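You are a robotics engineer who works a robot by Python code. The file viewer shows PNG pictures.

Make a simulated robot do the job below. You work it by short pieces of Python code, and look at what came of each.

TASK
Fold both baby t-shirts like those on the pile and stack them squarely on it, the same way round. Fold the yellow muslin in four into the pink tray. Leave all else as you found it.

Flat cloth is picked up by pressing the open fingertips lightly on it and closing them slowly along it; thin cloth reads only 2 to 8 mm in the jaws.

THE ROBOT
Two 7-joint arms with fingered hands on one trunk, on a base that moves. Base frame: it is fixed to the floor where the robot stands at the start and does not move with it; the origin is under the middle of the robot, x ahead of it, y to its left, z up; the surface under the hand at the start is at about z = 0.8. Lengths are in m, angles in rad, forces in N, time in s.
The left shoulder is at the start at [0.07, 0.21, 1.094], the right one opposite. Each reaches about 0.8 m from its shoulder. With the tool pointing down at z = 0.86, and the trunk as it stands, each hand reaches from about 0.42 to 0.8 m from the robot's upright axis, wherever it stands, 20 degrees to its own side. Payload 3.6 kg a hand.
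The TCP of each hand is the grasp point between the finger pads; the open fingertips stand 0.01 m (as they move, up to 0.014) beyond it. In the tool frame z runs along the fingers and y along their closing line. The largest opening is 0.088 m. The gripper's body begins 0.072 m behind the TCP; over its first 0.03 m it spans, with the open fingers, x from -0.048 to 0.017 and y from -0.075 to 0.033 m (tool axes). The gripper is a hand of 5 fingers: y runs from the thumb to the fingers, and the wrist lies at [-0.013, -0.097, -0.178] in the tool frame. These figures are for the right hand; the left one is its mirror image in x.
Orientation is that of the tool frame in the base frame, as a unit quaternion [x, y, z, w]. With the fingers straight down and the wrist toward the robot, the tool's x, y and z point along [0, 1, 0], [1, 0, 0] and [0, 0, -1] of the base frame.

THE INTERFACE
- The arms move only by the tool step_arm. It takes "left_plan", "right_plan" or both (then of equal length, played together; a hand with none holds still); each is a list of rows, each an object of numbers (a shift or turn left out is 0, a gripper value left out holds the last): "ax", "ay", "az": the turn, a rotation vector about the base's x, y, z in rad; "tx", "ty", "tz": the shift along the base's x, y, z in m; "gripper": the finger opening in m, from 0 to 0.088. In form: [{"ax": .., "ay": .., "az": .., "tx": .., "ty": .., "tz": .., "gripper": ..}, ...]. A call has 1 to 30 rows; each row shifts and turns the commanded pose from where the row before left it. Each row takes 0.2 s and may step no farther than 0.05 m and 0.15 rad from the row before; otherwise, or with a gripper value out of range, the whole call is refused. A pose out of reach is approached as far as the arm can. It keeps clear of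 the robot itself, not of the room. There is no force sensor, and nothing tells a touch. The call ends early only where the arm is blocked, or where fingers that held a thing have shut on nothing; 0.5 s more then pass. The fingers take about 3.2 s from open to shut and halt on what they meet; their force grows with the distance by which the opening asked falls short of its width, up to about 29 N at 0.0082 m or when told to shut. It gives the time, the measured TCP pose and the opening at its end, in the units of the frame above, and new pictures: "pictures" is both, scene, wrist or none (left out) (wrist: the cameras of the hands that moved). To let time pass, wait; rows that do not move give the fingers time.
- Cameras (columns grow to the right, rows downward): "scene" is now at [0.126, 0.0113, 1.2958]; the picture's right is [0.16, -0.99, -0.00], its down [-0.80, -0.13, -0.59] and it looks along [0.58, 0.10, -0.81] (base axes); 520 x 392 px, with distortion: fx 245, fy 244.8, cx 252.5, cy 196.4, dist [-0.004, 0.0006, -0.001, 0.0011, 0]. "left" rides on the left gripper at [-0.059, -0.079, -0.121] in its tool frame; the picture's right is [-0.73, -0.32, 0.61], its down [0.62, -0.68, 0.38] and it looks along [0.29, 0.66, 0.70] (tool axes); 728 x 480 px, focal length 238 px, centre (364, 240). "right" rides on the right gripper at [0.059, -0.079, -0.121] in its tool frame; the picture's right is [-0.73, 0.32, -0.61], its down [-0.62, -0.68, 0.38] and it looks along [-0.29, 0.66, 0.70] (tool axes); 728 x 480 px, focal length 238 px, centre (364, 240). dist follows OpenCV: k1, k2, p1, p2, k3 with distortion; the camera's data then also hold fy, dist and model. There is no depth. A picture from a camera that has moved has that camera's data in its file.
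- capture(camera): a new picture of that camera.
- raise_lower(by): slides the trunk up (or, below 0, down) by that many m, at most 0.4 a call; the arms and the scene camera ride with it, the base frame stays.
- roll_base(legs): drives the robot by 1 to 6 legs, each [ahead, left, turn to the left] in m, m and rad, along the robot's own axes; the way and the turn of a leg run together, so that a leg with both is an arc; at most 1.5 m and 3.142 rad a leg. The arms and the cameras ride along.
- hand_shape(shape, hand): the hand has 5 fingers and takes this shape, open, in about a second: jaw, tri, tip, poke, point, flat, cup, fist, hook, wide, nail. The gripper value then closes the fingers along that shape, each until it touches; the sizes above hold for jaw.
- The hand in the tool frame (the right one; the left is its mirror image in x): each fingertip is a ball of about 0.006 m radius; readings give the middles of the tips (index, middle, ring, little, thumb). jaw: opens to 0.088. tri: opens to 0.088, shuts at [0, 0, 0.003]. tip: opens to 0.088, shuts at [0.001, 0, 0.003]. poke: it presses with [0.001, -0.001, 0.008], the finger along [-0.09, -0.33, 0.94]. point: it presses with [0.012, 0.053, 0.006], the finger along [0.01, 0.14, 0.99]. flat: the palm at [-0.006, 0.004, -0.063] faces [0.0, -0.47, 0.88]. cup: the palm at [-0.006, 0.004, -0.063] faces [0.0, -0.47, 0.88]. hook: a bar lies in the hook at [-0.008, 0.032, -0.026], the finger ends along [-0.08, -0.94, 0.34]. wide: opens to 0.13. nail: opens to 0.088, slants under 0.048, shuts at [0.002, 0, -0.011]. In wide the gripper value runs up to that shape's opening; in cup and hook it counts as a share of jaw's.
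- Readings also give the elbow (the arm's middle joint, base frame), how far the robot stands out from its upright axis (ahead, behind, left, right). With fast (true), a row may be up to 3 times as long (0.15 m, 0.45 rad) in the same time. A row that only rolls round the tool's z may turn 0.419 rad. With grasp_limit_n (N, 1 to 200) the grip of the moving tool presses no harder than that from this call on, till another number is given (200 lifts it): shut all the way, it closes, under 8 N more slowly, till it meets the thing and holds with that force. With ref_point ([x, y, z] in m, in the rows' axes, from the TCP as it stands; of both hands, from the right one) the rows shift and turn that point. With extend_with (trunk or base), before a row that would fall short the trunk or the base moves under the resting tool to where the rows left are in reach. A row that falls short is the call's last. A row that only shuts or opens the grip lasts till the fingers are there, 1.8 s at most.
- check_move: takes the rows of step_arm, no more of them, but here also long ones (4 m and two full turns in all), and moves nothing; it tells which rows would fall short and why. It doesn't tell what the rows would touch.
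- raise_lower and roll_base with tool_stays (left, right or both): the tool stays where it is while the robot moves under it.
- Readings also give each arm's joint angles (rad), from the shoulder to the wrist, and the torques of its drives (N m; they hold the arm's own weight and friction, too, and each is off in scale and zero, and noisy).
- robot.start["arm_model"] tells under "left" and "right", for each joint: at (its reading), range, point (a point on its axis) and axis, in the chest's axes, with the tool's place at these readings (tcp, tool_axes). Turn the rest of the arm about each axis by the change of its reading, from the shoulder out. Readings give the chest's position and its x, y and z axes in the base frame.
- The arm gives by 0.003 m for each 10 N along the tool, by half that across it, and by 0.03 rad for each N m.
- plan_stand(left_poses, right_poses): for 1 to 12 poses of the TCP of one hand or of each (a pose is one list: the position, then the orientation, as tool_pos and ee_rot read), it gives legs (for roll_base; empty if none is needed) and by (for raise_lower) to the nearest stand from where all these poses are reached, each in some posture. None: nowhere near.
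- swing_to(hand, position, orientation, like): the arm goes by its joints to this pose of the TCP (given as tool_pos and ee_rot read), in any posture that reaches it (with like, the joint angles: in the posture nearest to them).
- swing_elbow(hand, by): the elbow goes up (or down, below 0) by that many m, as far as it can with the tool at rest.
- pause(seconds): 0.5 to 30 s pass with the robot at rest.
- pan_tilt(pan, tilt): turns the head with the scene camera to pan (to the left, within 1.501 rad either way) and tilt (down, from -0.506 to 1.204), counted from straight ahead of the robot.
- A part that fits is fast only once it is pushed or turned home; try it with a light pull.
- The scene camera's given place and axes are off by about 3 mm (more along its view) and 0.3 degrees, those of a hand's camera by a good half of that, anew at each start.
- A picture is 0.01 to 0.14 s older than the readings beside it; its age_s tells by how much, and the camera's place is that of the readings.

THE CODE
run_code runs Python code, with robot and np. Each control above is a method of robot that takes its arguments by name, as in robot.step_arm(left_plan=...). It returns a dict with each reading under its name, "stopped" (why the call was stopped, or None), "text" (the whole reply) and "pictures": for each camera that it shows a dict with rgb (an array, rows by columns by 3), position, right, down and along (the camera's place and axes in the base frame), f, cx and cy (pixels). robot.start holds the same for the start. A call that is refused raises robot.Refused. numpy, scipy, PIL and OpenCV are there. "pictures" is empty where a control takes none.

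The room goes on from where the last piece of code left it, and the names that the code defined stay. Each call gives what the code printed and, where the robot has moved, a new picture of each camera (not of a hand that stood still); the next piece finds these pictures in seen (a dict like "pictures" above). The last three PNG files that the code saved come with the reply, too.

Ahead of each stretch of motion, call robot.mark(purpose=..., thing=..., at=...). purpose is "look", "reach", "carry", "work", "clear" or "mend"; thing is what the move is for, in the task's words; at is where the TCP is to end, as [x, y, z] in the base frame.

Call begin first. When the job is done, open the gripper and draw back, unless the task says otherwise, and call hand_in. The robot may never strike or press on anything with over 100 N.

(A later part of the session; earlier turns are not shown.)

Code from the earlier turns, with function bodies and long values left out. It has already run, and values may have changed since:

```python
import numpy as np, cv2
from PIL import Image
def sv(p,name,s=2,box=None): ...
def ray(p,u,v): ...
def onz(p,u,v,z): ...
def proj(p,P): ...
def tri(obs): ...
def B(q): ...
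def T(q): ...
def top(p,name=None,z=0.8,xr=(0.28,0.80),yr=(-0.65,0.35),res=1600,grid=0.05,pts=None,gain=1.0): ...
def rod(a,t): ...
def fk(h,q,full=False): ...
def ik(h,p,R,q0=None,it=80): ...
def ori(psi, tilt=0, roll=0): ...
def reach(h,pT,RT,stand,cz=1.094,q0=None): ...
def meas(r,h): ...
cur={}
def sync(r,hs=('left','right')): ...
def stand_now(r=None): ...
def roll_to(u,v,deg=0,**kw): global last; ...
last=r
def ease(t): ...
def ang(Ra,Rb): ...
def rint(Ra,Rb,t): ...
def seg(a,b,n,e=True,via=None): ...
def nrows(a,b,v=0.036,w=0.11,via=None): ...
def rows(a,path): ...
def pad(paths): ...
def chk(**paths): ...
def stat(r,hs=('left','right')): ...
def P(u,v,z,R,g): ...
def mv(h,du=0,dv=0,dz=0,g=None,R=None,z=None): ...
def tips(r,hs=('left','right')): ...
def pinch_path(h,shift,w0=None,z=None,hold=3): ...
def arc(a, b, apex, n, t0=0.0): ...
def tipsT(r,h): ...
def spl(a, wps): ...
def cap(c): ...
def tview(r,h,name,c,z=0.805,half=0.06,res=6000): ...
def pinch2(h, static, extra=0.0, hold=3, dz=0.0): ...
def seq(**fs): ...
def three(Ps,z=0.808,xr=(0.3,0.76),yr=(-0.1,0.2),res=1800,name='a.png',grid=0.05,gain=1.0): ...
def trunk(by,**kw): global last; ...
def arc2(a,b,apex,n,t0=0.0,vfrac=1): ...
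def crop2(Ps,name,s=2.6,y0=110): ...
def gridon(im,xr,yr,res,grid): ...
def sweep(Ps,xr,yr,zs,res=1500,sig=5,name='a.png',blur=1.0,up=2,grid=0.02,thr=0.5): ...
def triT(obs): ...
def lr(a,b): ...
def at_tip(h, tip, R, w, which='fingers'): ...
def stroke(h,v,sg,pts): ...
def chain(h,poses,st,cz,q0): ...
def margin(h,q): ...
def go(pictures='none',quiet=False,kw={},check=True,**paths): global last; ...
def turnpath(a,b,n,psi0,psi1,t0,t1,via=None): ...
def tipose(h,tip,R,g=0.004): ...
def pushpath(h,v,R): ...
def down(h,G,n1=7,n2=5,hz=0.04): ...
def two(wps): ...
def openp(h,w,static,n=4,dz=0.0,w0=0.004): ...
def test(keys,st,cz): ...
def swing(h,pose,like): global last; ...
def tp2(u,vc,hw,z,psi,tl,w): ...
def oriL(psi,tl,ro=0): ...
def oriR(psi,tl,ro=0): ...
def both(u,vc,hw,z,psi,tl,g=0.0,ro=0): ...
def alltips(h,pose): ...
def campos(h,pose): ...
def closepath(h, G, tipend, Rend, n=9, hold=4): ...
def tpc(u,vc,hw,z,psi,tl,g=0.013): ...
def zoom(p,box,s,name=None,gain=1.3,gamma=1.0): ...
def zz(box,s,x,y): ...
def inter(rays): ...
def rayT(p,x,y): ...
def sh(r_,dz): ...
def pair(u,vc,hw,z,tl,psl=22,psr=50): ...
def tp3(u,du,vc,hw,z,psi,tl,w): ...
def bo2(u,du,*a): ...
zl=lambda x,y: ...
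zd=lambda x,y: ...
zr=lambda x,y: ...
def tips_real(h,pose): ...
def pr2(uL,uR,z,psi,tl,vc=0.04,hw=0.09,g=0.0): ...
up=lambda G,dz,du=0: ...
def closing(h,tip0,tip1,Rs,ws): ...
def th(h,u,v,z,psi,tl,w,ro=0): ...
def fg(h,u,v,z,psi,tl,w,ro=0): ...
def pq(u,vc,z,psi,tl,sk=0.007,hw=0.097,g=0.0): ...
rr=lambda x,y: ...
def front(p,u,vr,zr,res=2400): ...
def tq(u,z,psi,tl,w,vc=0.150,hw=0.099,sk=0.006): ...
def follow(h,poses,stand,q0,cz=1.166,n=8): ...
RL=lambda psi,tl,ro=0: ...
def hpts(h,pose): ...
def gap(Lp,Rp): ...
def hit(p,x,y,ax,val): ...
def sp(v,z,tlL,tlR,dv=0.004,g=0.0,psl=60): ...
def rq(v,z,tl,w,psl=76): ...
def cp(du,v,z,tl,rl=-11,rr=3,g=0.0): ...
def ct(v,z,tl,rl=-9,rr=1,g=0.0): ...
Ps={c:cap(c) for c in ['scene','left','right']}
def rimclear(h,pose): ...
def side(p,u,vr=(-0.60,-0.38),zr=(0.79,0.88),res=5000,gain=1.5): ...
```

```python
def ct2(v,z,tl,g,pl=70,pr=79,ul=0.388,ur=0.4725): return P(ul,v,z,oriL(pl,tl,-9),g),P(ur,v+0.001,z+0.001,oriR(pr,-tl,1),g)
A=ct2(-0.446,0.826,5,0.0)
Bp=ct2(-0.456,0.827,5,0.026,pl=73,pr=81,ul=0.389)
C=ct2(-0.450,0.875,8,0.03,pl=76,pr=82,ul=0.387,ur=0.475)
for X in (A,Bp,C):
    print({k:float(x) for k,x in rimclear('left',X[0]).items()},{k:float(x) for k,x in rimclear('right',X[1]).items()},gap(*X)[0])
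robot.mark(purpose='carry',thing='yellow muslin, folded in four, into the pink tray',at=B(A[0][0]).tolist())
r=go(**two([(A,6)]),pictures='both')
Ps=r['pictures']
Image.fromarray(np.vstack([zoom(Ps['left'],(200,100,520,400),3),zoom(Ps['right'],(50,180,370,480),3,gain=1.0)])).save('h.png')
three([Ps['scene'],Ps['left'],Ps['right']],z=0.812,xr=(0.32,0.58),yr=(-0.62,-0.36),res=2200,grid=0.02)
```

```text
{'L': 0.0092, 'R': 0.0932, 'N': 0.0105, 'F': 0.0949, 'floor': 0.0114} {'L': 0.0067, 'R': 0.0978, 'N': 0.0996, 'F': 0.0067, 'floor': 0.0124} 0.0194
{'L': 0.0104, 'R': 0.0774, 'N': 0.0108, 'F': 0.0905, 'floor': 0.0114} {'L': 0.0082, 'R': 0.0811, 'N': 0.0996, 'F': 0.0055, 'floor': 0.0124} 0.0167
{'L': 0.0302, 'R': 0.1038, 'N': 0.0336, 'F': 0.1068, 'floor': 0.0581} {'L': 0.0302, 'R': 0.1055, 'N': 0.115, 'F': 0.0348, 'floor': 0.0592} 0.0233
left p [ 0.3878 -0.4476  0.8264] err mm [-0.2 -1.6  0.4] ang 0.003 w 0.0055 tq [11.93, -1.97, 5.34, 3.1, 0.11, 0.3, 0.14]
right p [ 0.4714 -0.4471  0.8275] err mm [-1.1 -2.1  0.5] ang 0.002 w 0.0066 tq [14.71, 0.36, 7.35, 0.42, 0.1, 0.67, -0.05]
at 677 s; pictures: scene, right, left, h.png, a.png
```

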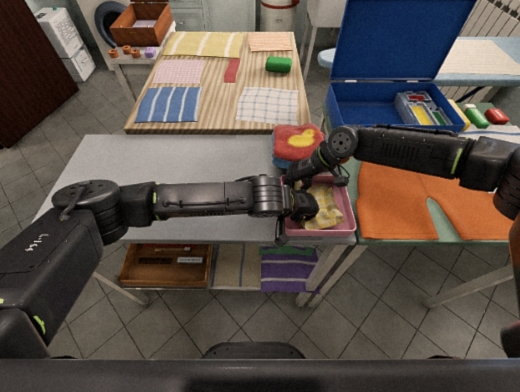

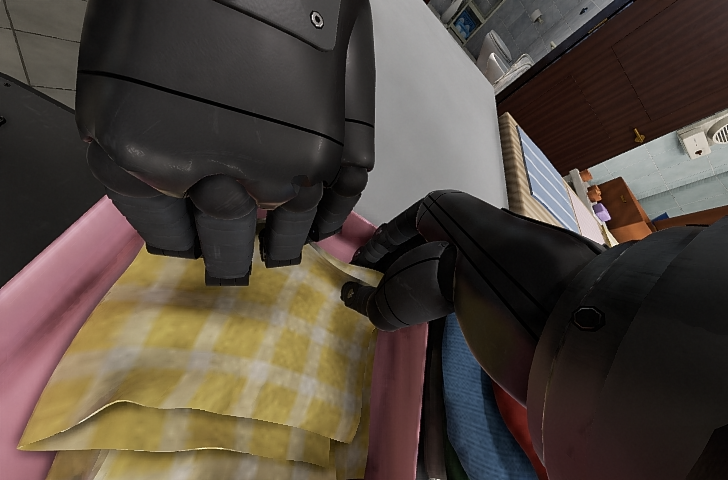

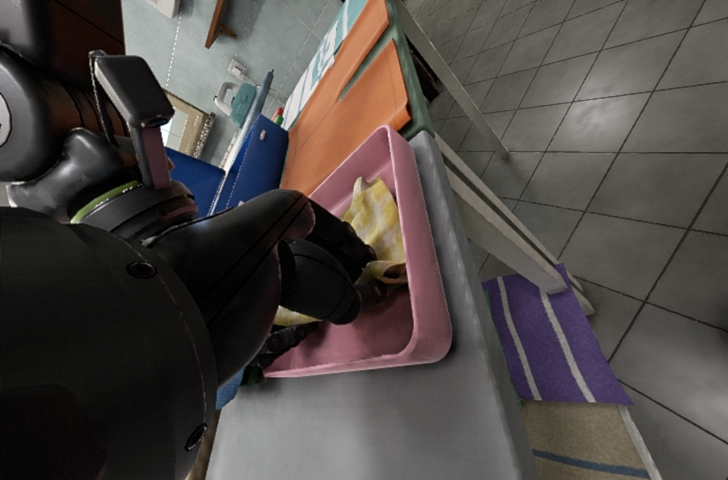

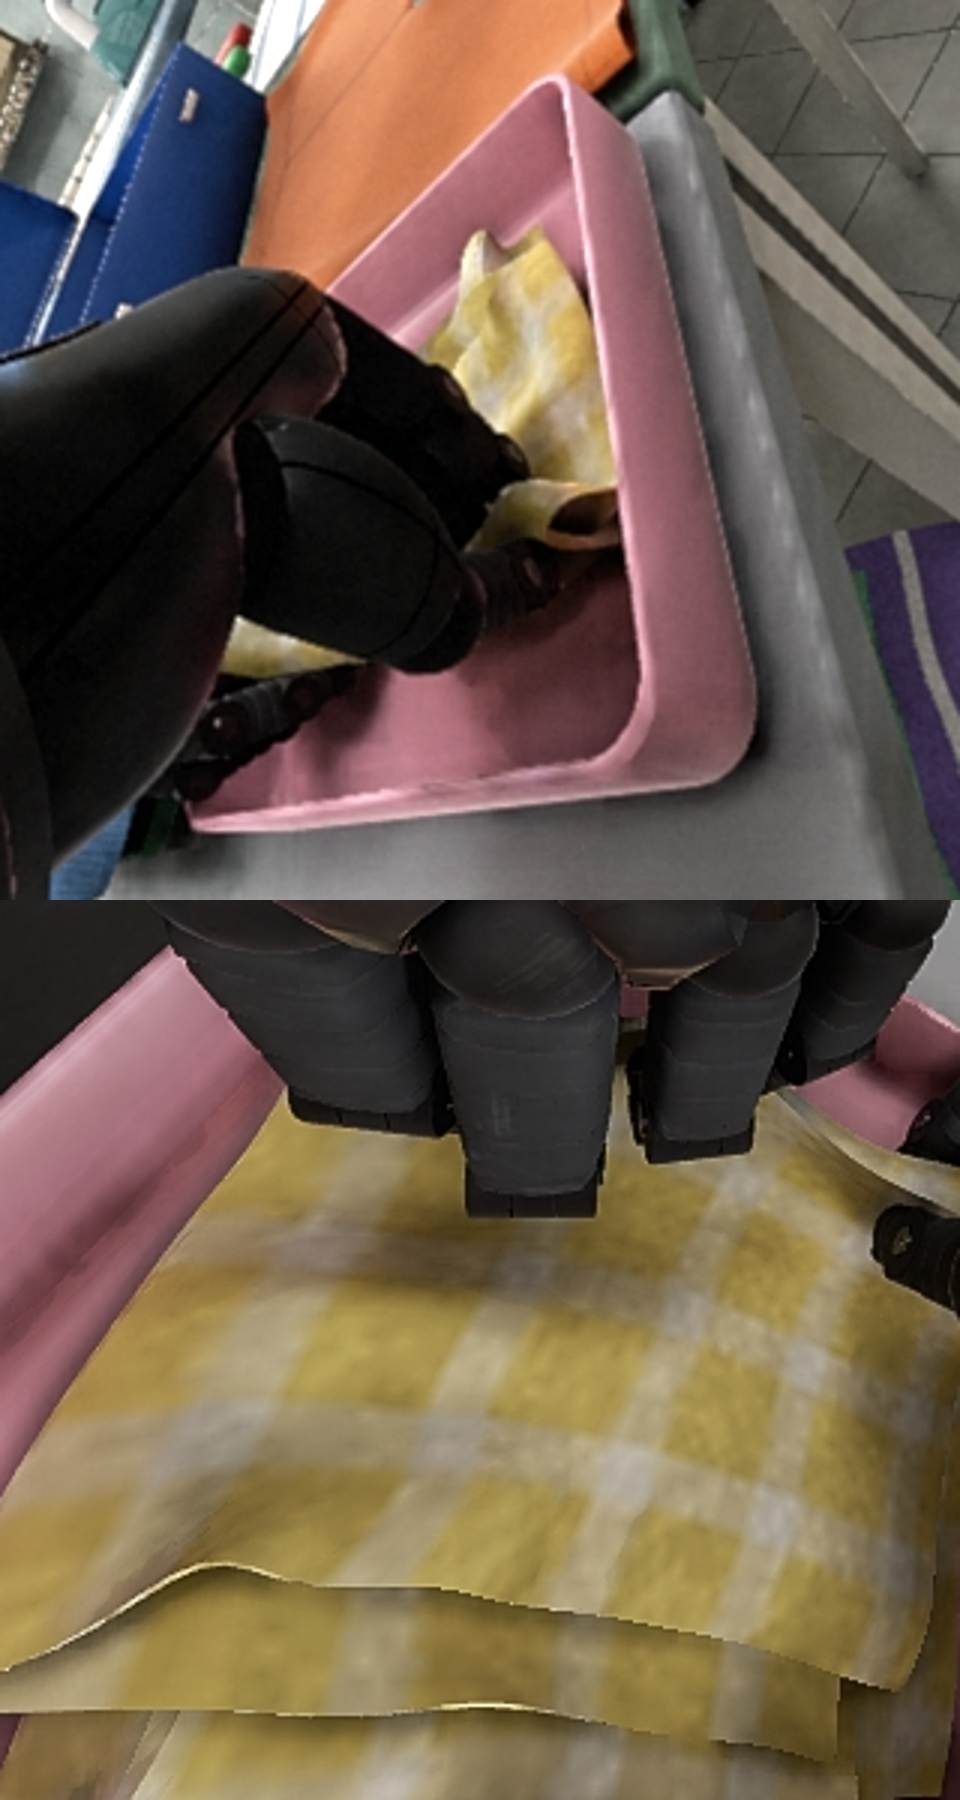

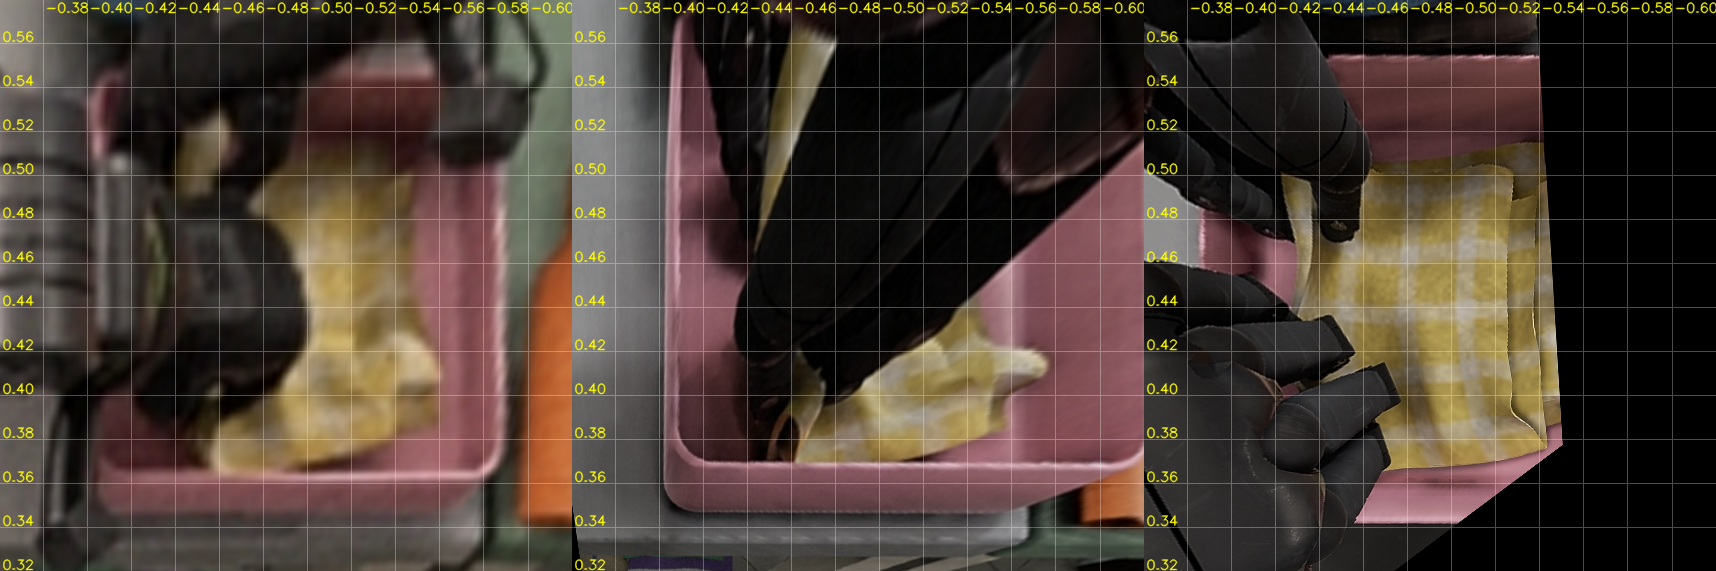

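```python
robot.mark(purpose='clear',thing='yellow muslin in the pink tray',at=B(C[0][0]).tolist())
r=go(**two([(Bp,4),(C,7)]),pictures='both')
Ps=r['pictures']
Image.fromarray(np.vstack([zoom(Ps['left'],(200,100,520,400),3),zoom(Ps['right'],(50,180,370,480),3,gain=1.0)])).save('h.png')
three([Ps['scene'],Ps['left'],Ps['right']],z=0.812,xr=(0.32,0.58),yr=(-0.62,-0.36),res=2200,grid=0.02)
```

```text
left p [ 0.3857 -0.4512  0.875 ] err mm [-1.3 -1.2  0. ] ang 0.004 w 0.0299 tq [13.13, -0.49, 6.28, 2.21, -0.13, 0.49, 0.03]
right p [ 0.4745 -0.4504  0.876 ] err mm [-0.5 -1.4  0. ] ang 0.005 w 0.0295 tq [15.22, -1.21, 7.0, 0.5, 0.3, 0.23, 0.01]
at 680 s; pictures: scene, right, left, h.png, a.png
```

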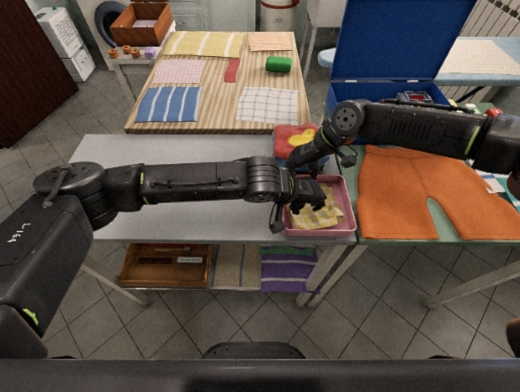

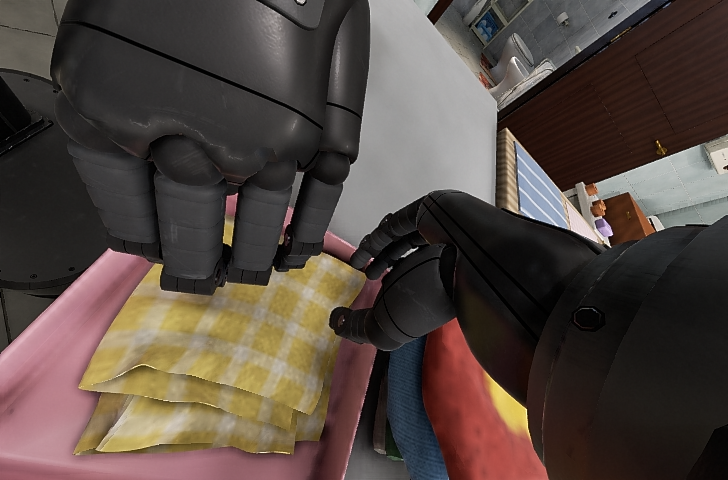

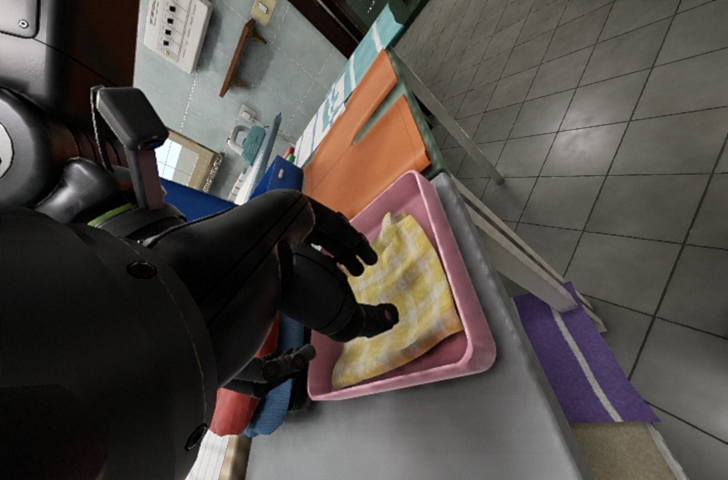

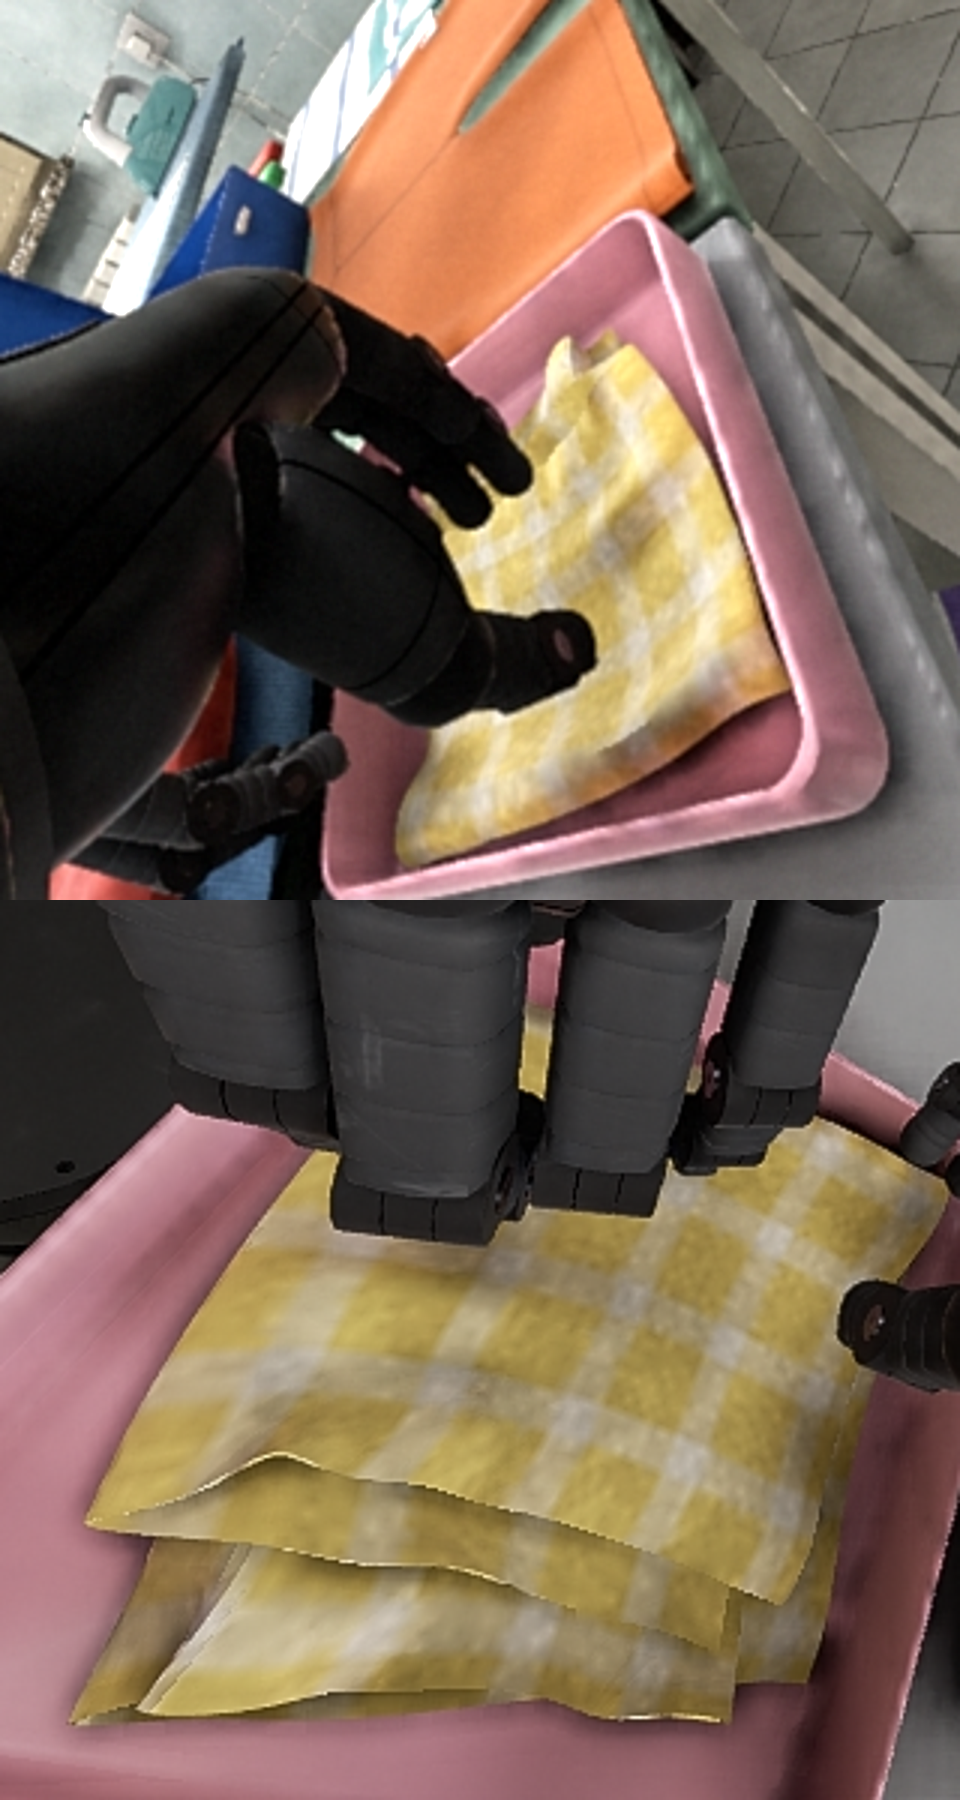

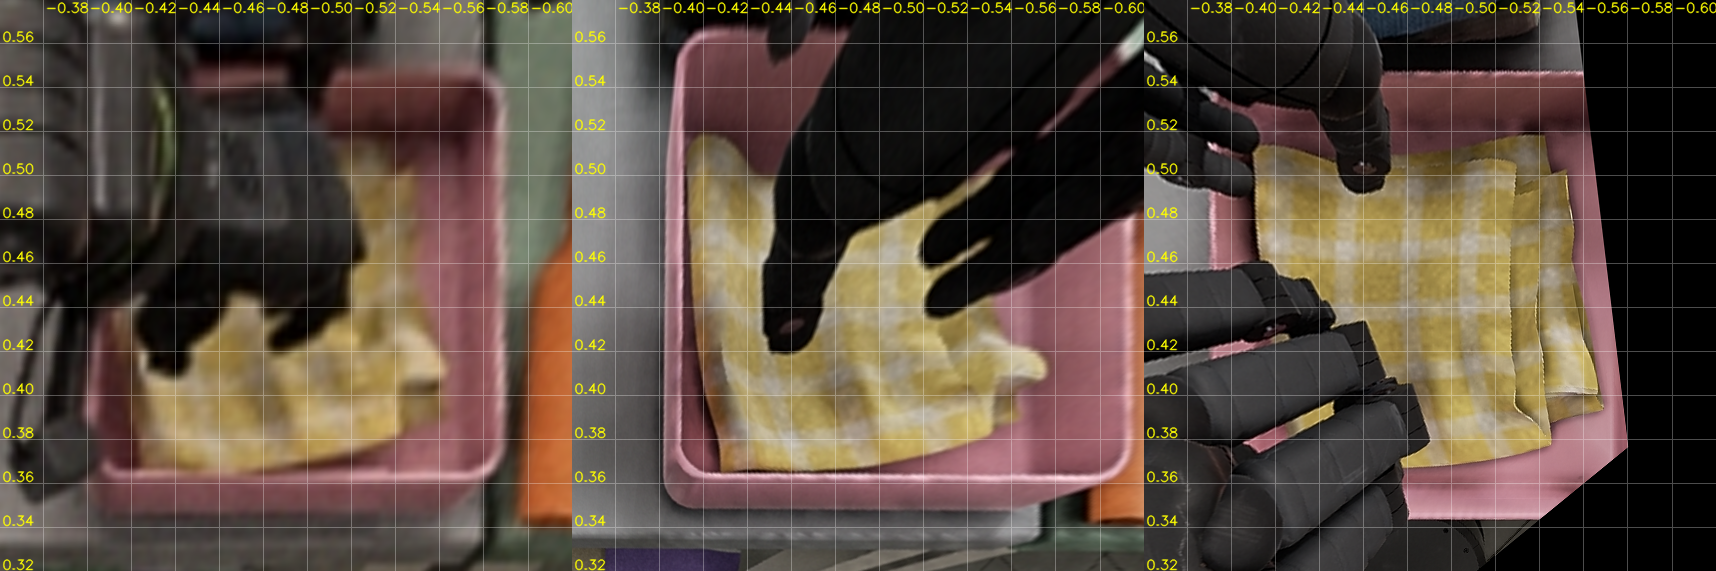

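```python
Pr=Ps['right'];Pl=Ps['left'];Pc=Ps['scene']
zoom(Pr,(60,340,340,470),5,'z1.png',gain=1.1)
zoom(Pl,(350,190,450,290),10,'z2.png',gain=1.2)
zoom(Pc,(280,170,365,245),12,'z3.png',gain=1.2)
```

```text
at 680 s; pictures: z1.png, z2.png, z3.png
```

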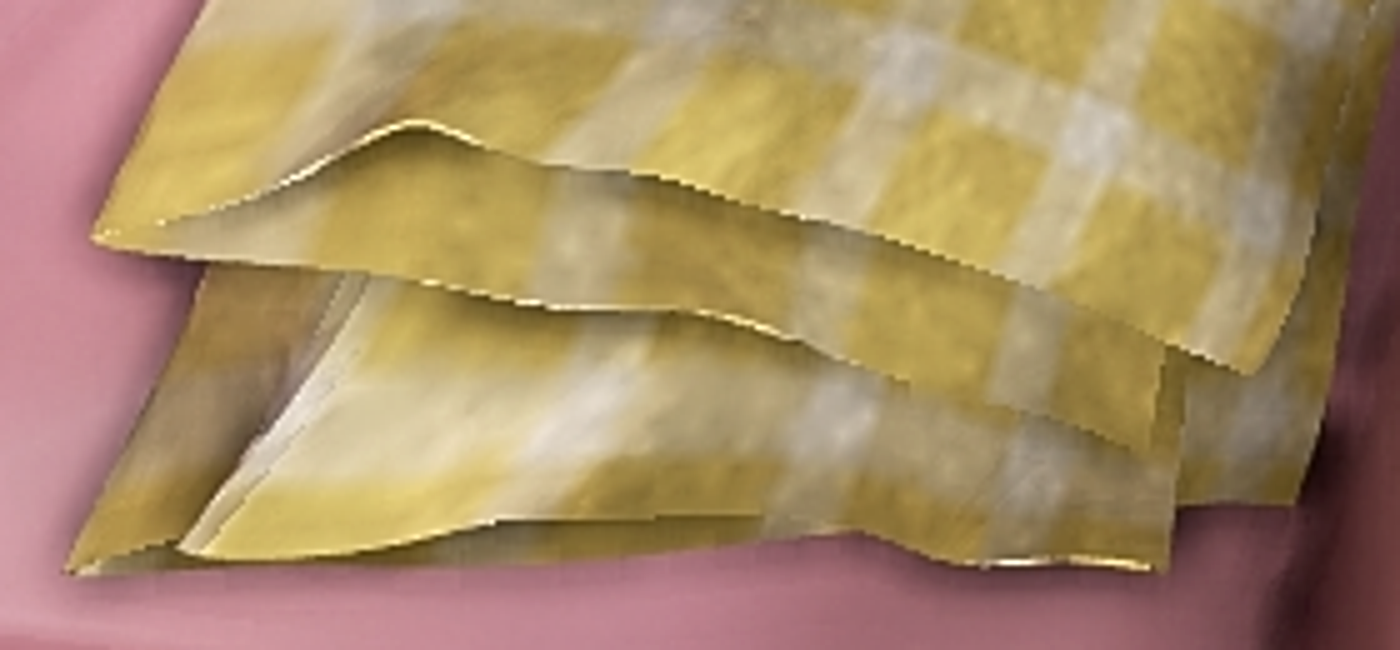

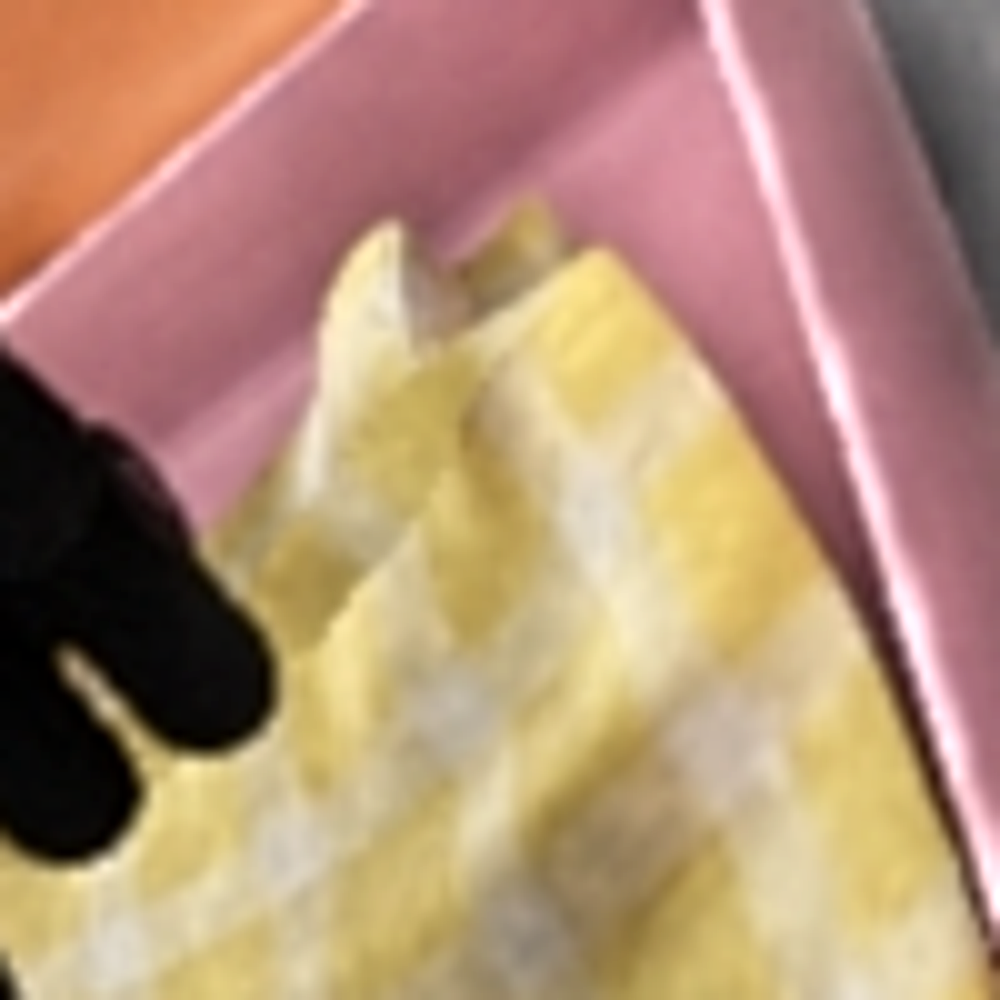

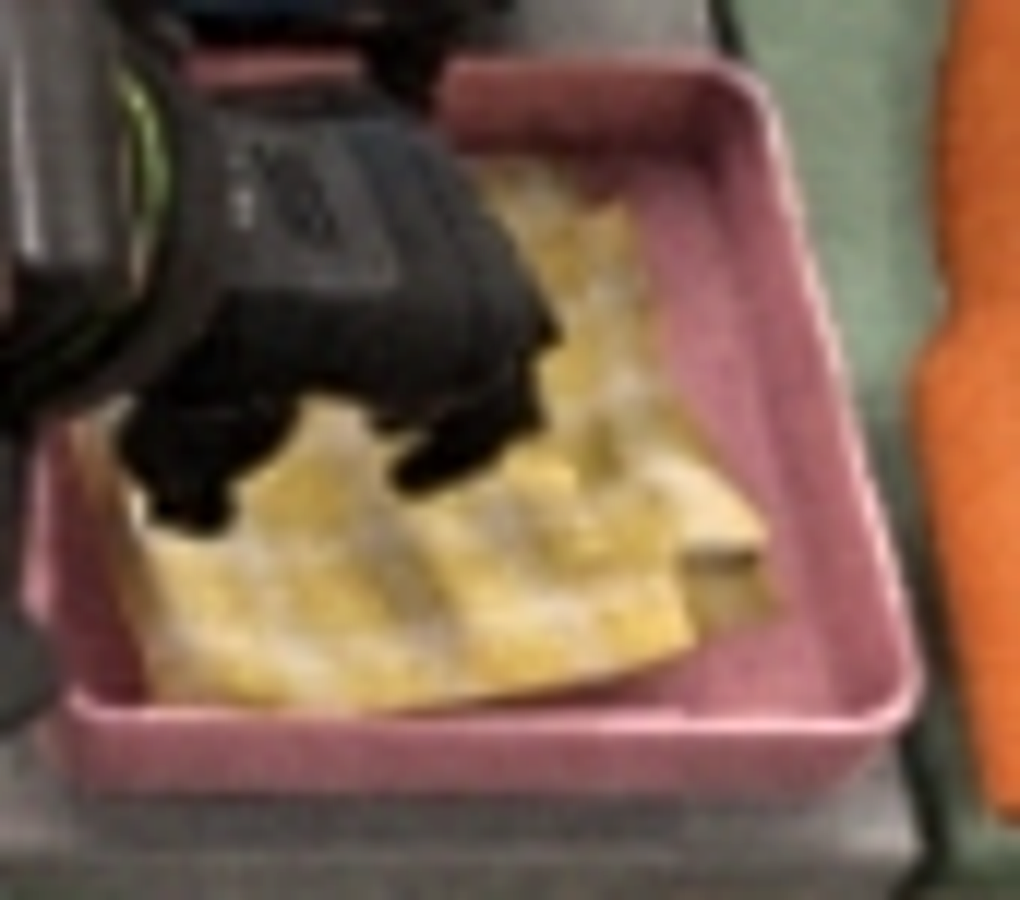

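```python
R_=lambda x,y:(60+x/5-0.5,340+y/5-0.5); L_=lambda x,y:(350+x/10-0.5,190+y/10-0.5); S_=lambda x,y:(280+x/12-0.5,170+y/12-0.5)
for nm,r_,l_,s_ in [('upper near corner',(92,238),(605,248),(695,640)),('lower near corner',(66,574),(535,195),(780,612)),('ruck',(180,548),(392,218),(765,540))]:
    try: print(nm,triT([(Pr,*R_(*r_)),(Pl,*L_(*l_)),(Pc,*S_(*s_))]))
    except Exception as e: print(nm,e, triT([(Pr,R_(*r_)),(Pl,L_(*l_)),(Pc,S_(*s_))]))
def onz(p,xy,z):
    o,d=rayT(p,*xy); return (o+d*(z-o[2])/d[2]).round(4)
for nm,xy,z in [('L1',(1250,375),0.816),('L2',(1148,450),0.812),('L3',(1165,573),0.809),('L4',(1295,503),0.805)]: print(nm,onz(Pr,R_(*xy),z))
```

```text
upper near corner (array([ 0.3791, -0.5416,  0.8193]), np.float64(3.9))
lower near corner (array([ 0.3933, -0.5676,  0.8074]), np.float64(7.7))
ruck (array([ 0.4012, -0.5601,  0.8239]), np.float64(5.7))
L1 [ 0.5031 -0.5287  0.816 ]
L2 [ 0.4941 -0.5402  0.812 ]
L3 [ 0.5042 -0.5529  0.809 ]
L4 [ 0.5223 -0.5432  0.805 ]
at 680 s; pictures: none, as the robot has not moved
```

```python
S0=P(0.393,-0.486,0.8205,oriL(76,4,-9),0.013)
S1=(S0[0]+[0.004,-0.009,0],S0[1],S0[2]); S2=(S0[0]+[0.009,-0.021,0],S0[1],S0[2])
Rn=(cur['right'][0]+[0.012,-0.02,0.012],cur['right'][1],0.03)
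for S in (up(S0,0.02),S0,S1,S2):
    print({k:float(x) for k,x in rimclear('left',S).items()},gap(S,cur['right']),gap(S,Rn))
print(tips_real('left',S0))
a,ra=hpts('right',Rn); m=a[:,0]+ra>0.535; print(np.c_[a[m],ra[m]].round(3))
```

```text
{'L': 0.0452, 'R': 0.058, 'N': 0.0247, 'F': 0.0901, 'floor': 0.0257} (np.float64(0.026), [0.425, -0.502, 0.91], [0.468, -0.48, 0.916]) (np.float64(0.0352), [0.425, -0.502, 0.91], [0.48, -0.5, 0.928])
{'L': 0.0363, 'R': 0.05, 'N': 0.0122, 'F': 0.0883, 'floor': 0.0057} (np.float64(0.0252), [0.413, -0.49, 0.915], [0.468, -0.48, 0.916]) (np.float64(0.0381), [0.413, -0.49, 0.915], [0.48, -0.5, 0.928])
{'L': 0.0449, 'R': 0.0414, 'N': 0.0156, 'F': 0.0843, 'floor': 0.0057} (np.float64(0.0237), [0.417, -0.499, 0.915], [0.468, -0.48, 0.916]) (np.float64(0.0335), [0.417, -0.499, 0.915], [0.48, -0.5, 0.928])
{'L': 0.0566, 'R': 0.0301, 'N': 0.0201, 'F': 0.0793, 'floor': 0.0057} (np.float64(0.0247), [0.422, -0.511, 0.915], [0.468, -0.48, 0.916]) (np.float64(0.0296), [0.422, -0.511, 0.915], [0.48, -0.5, 0.928])
[[ 0.3922 -0.4986  0.8164]
 [ 0.4048 -0.4956  0.8203]
 [ 0.4178 -0.493   0.8253]
 [ 0.4293 -0.4897  0.8372]
 [ 0.3912 -0.4733  0.8166]]
[[ 0.53  -0.445  0.972  0.009]
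 [ 0.53  -0.442  0.963  0.009]
 [ 0.531 -0.439  0.954  0.009]
 [ 0.531 -0.435  0.945  0.009]
 [ 0.531 -0.432  0.936  0.009]
 [ 0.531 -0.429  0.927  0.009]
 [ 0.531 -0.429  0.927  0.007]
 [ 0.53  -0.434  0.921  0.007]
 [ 0.529 -0.438  0.914  0.007]
 [ 0.525 -0.447  0.974  0.017]
 [ 0.521 -0.458  0.985  0.017]
 [ 0.497 -0.511  1.035  0.04 ]
 [ 0.496 -0.517  1.043  0.04 ]
 [ 0.495 -0.523  1.052  0.04 ]]
at 680 s; pictures: none, as the robot has not moved
```

```python
P0=Ps
robot.mark(purpose='work',thing='yellow muslin: even the upper half on the lower half',at=B(S2[0]).tolist())
r=go(left=spl(cur['left'],[(up(S0,0.018),5),(S0,4),(S0,1),(S1,4)]),pictures='both')
Ps=dict(r['pictures']); Ps['right']=cap('right')
Image.fromarray(np.vstack([zoom(P0['right'],(40,250,380,480),3.5,gain=1.1),zoom(Ps['right'],(40,250,380,480),3.5,gain=1.1)])).save('h.png')
three([Ps['scene'],Ps['left'],Ps['right']],z=0.812,xr=(0.32,0.58),yr=(-0.62,-0.36),res=2200,grid=0.02)
print(tipsT(r,'left'))
```

```text
left p [ 0.3961 -0.4962  0.8207] err mm [-0.9 -1.2  0.2] ang 0.002 w 0.0134 tq [12.7, -1.62, 5.96, 2.46, -0.15, 0.4, 0.06]
[[ 0.3951 -0.5092  0.8175]
 [ 0.4082 -0.5062  0.8188]
 [ 0.4209 -0.5025  0.8251]
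 [ 0.4325 -0.5018  0.8386]
 [ 0.3928 -0.4832  0.8181]]
at 683 s; pictures: scene, left, h.png, a.png
```

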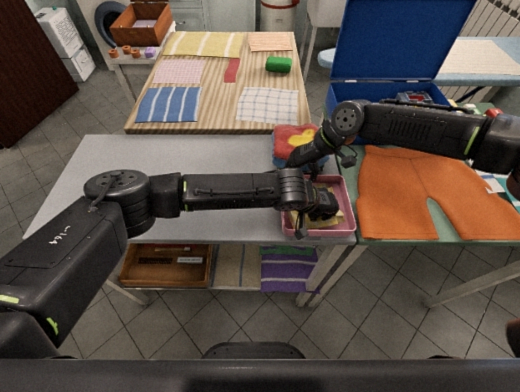

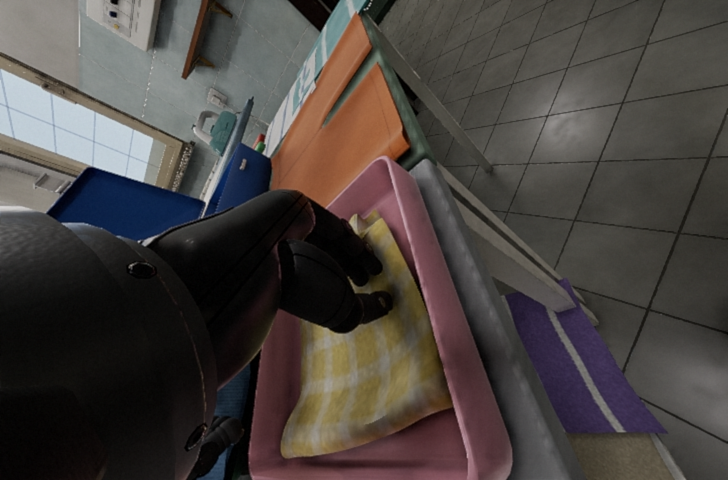

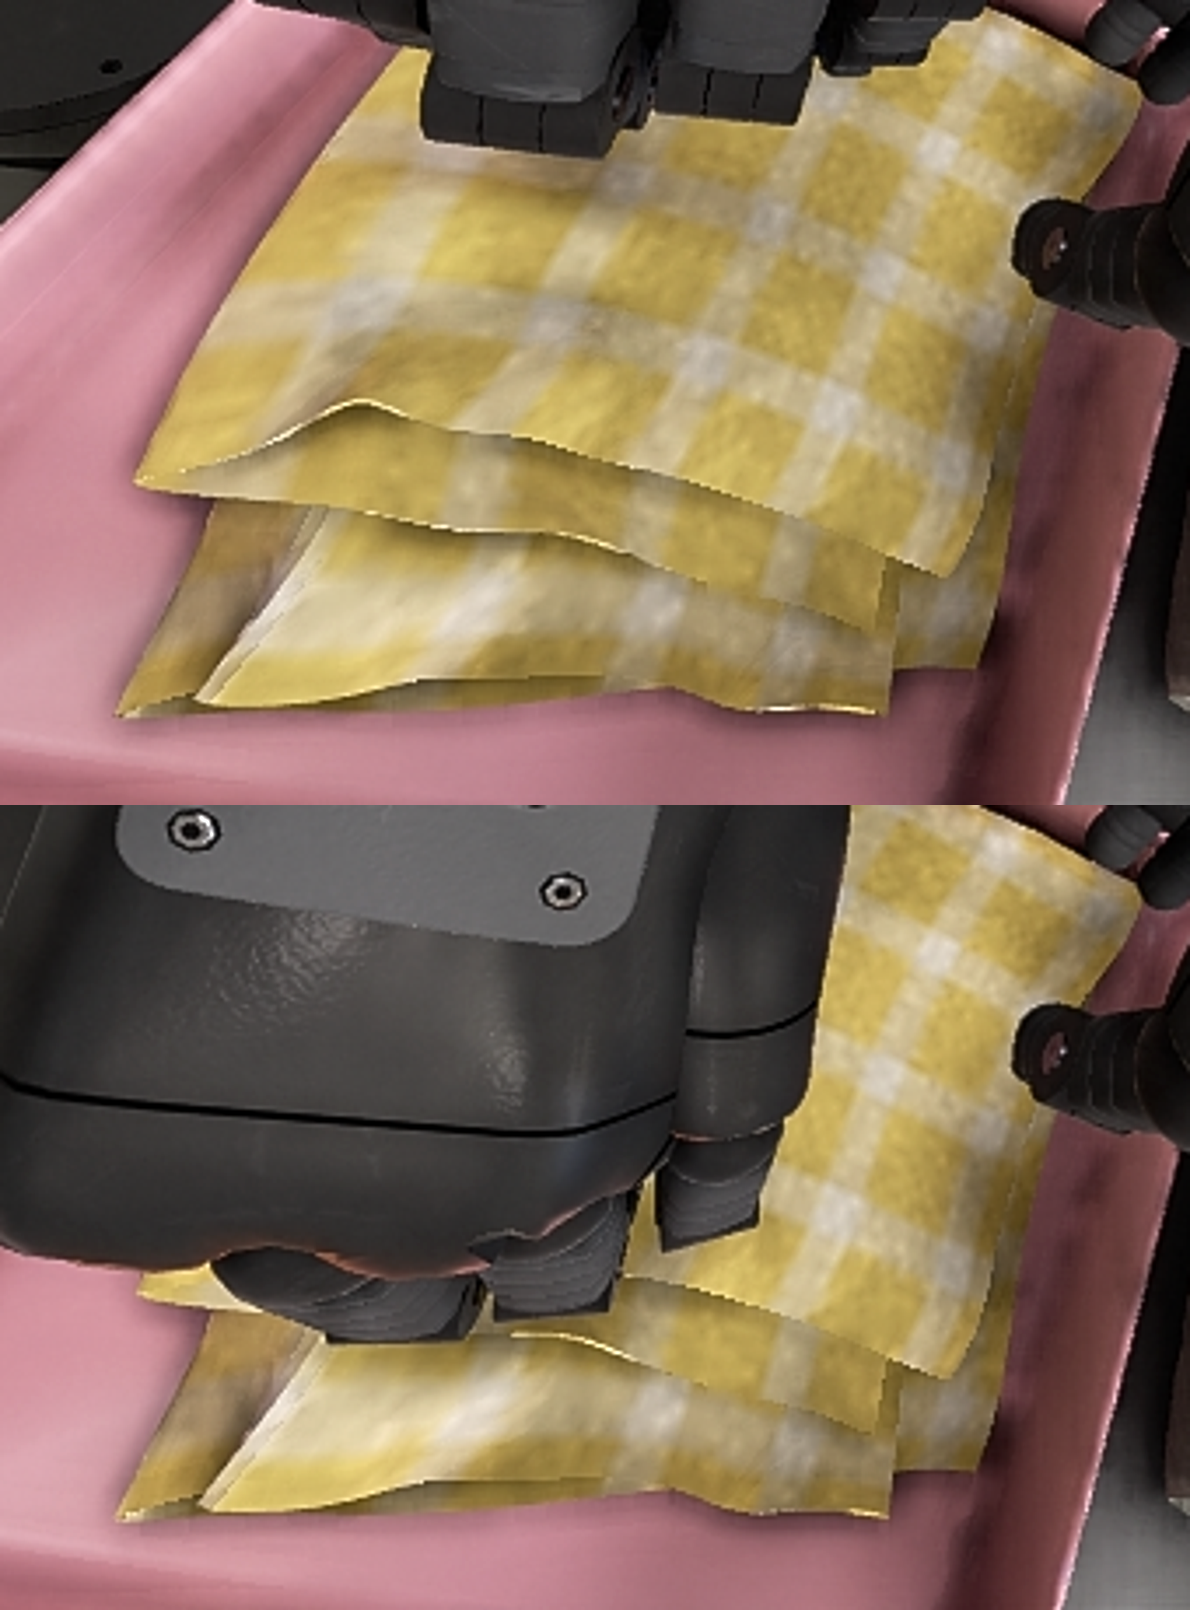

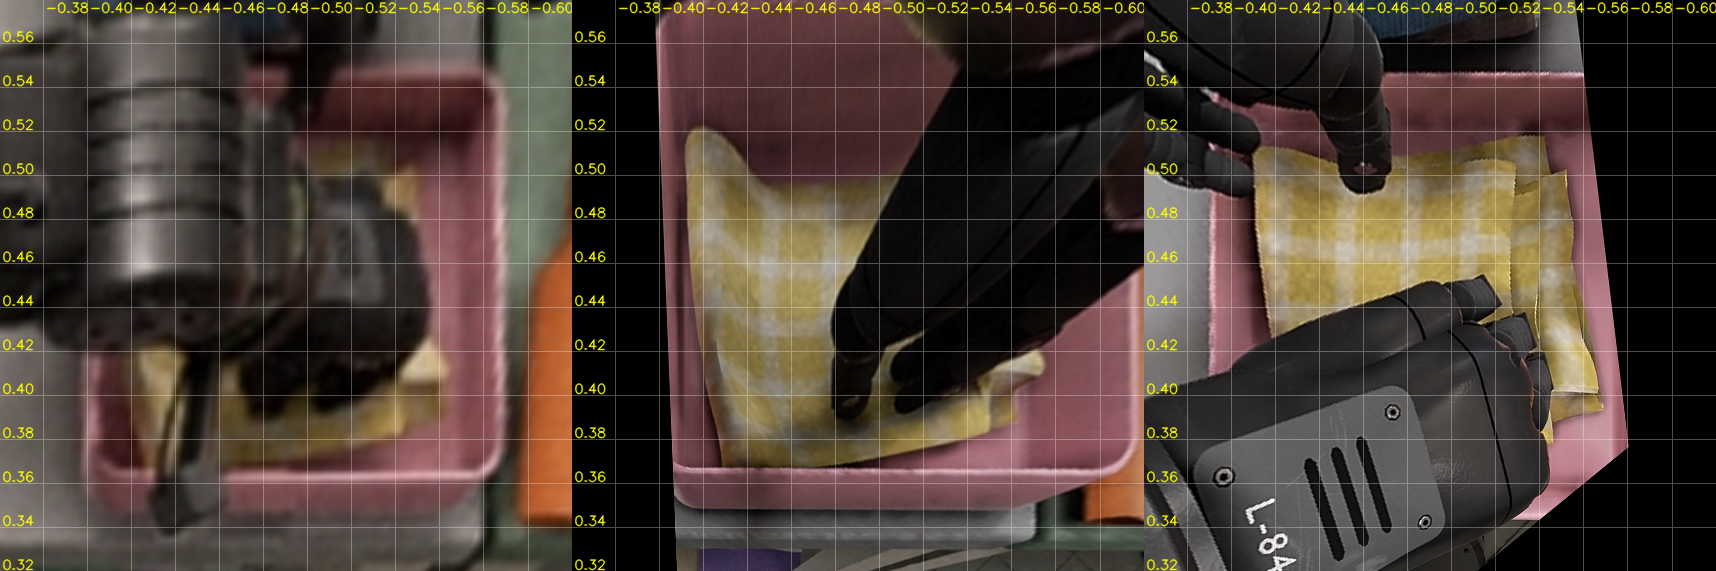

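```python
S1b=(S1[0]+[0,0,-0.004],S1[1],S1[2]); S2b=(S1b[0]+[0.004,-0.008,0],S1[1],S1[2])
r=go(left=spl(cur['left'],[(S1b,2),(S1b,1),(S2b,4)]),pictures='both')
Ps=dict(r['pictures']); Ps['right']=cap('right')
Image.fromarray(np.vstack([zoom(P0['right'],(40,250,380,480),3.5,gain=1.1),zoom(Ps['right'],(40,250,380,480),3.5,gain=1.1)])).save('h.png')
three([Ps['scene'],Ps['left'],Ps['right']],z=0.812,xr=(0.32,0.58),yr=(-0.62,-0.36),res=2200,grid=0.02)
print(tipsT(r,'left'))
```

```text
left p [ 0.4003 -0.5036  0.8165] err mm [-0.7 -0.6  0. ] ang 0.003 w 0.0134 tq [12.88, -2.32, 6.1, 2.88, -0.2, 0.3, 0.08]
[[ 0.3993 -0.5166  0.8132]
 [ 0.4125 -0.5136  0.8146]
 [ 0.4251 -0.51    0.8209]
 [ 0.4368 -0.5092  0.8343]
 [ 0.3971 -0.4906  0.814 ]]
at 685 s; pictures: scene, left, h.png, a.png
```

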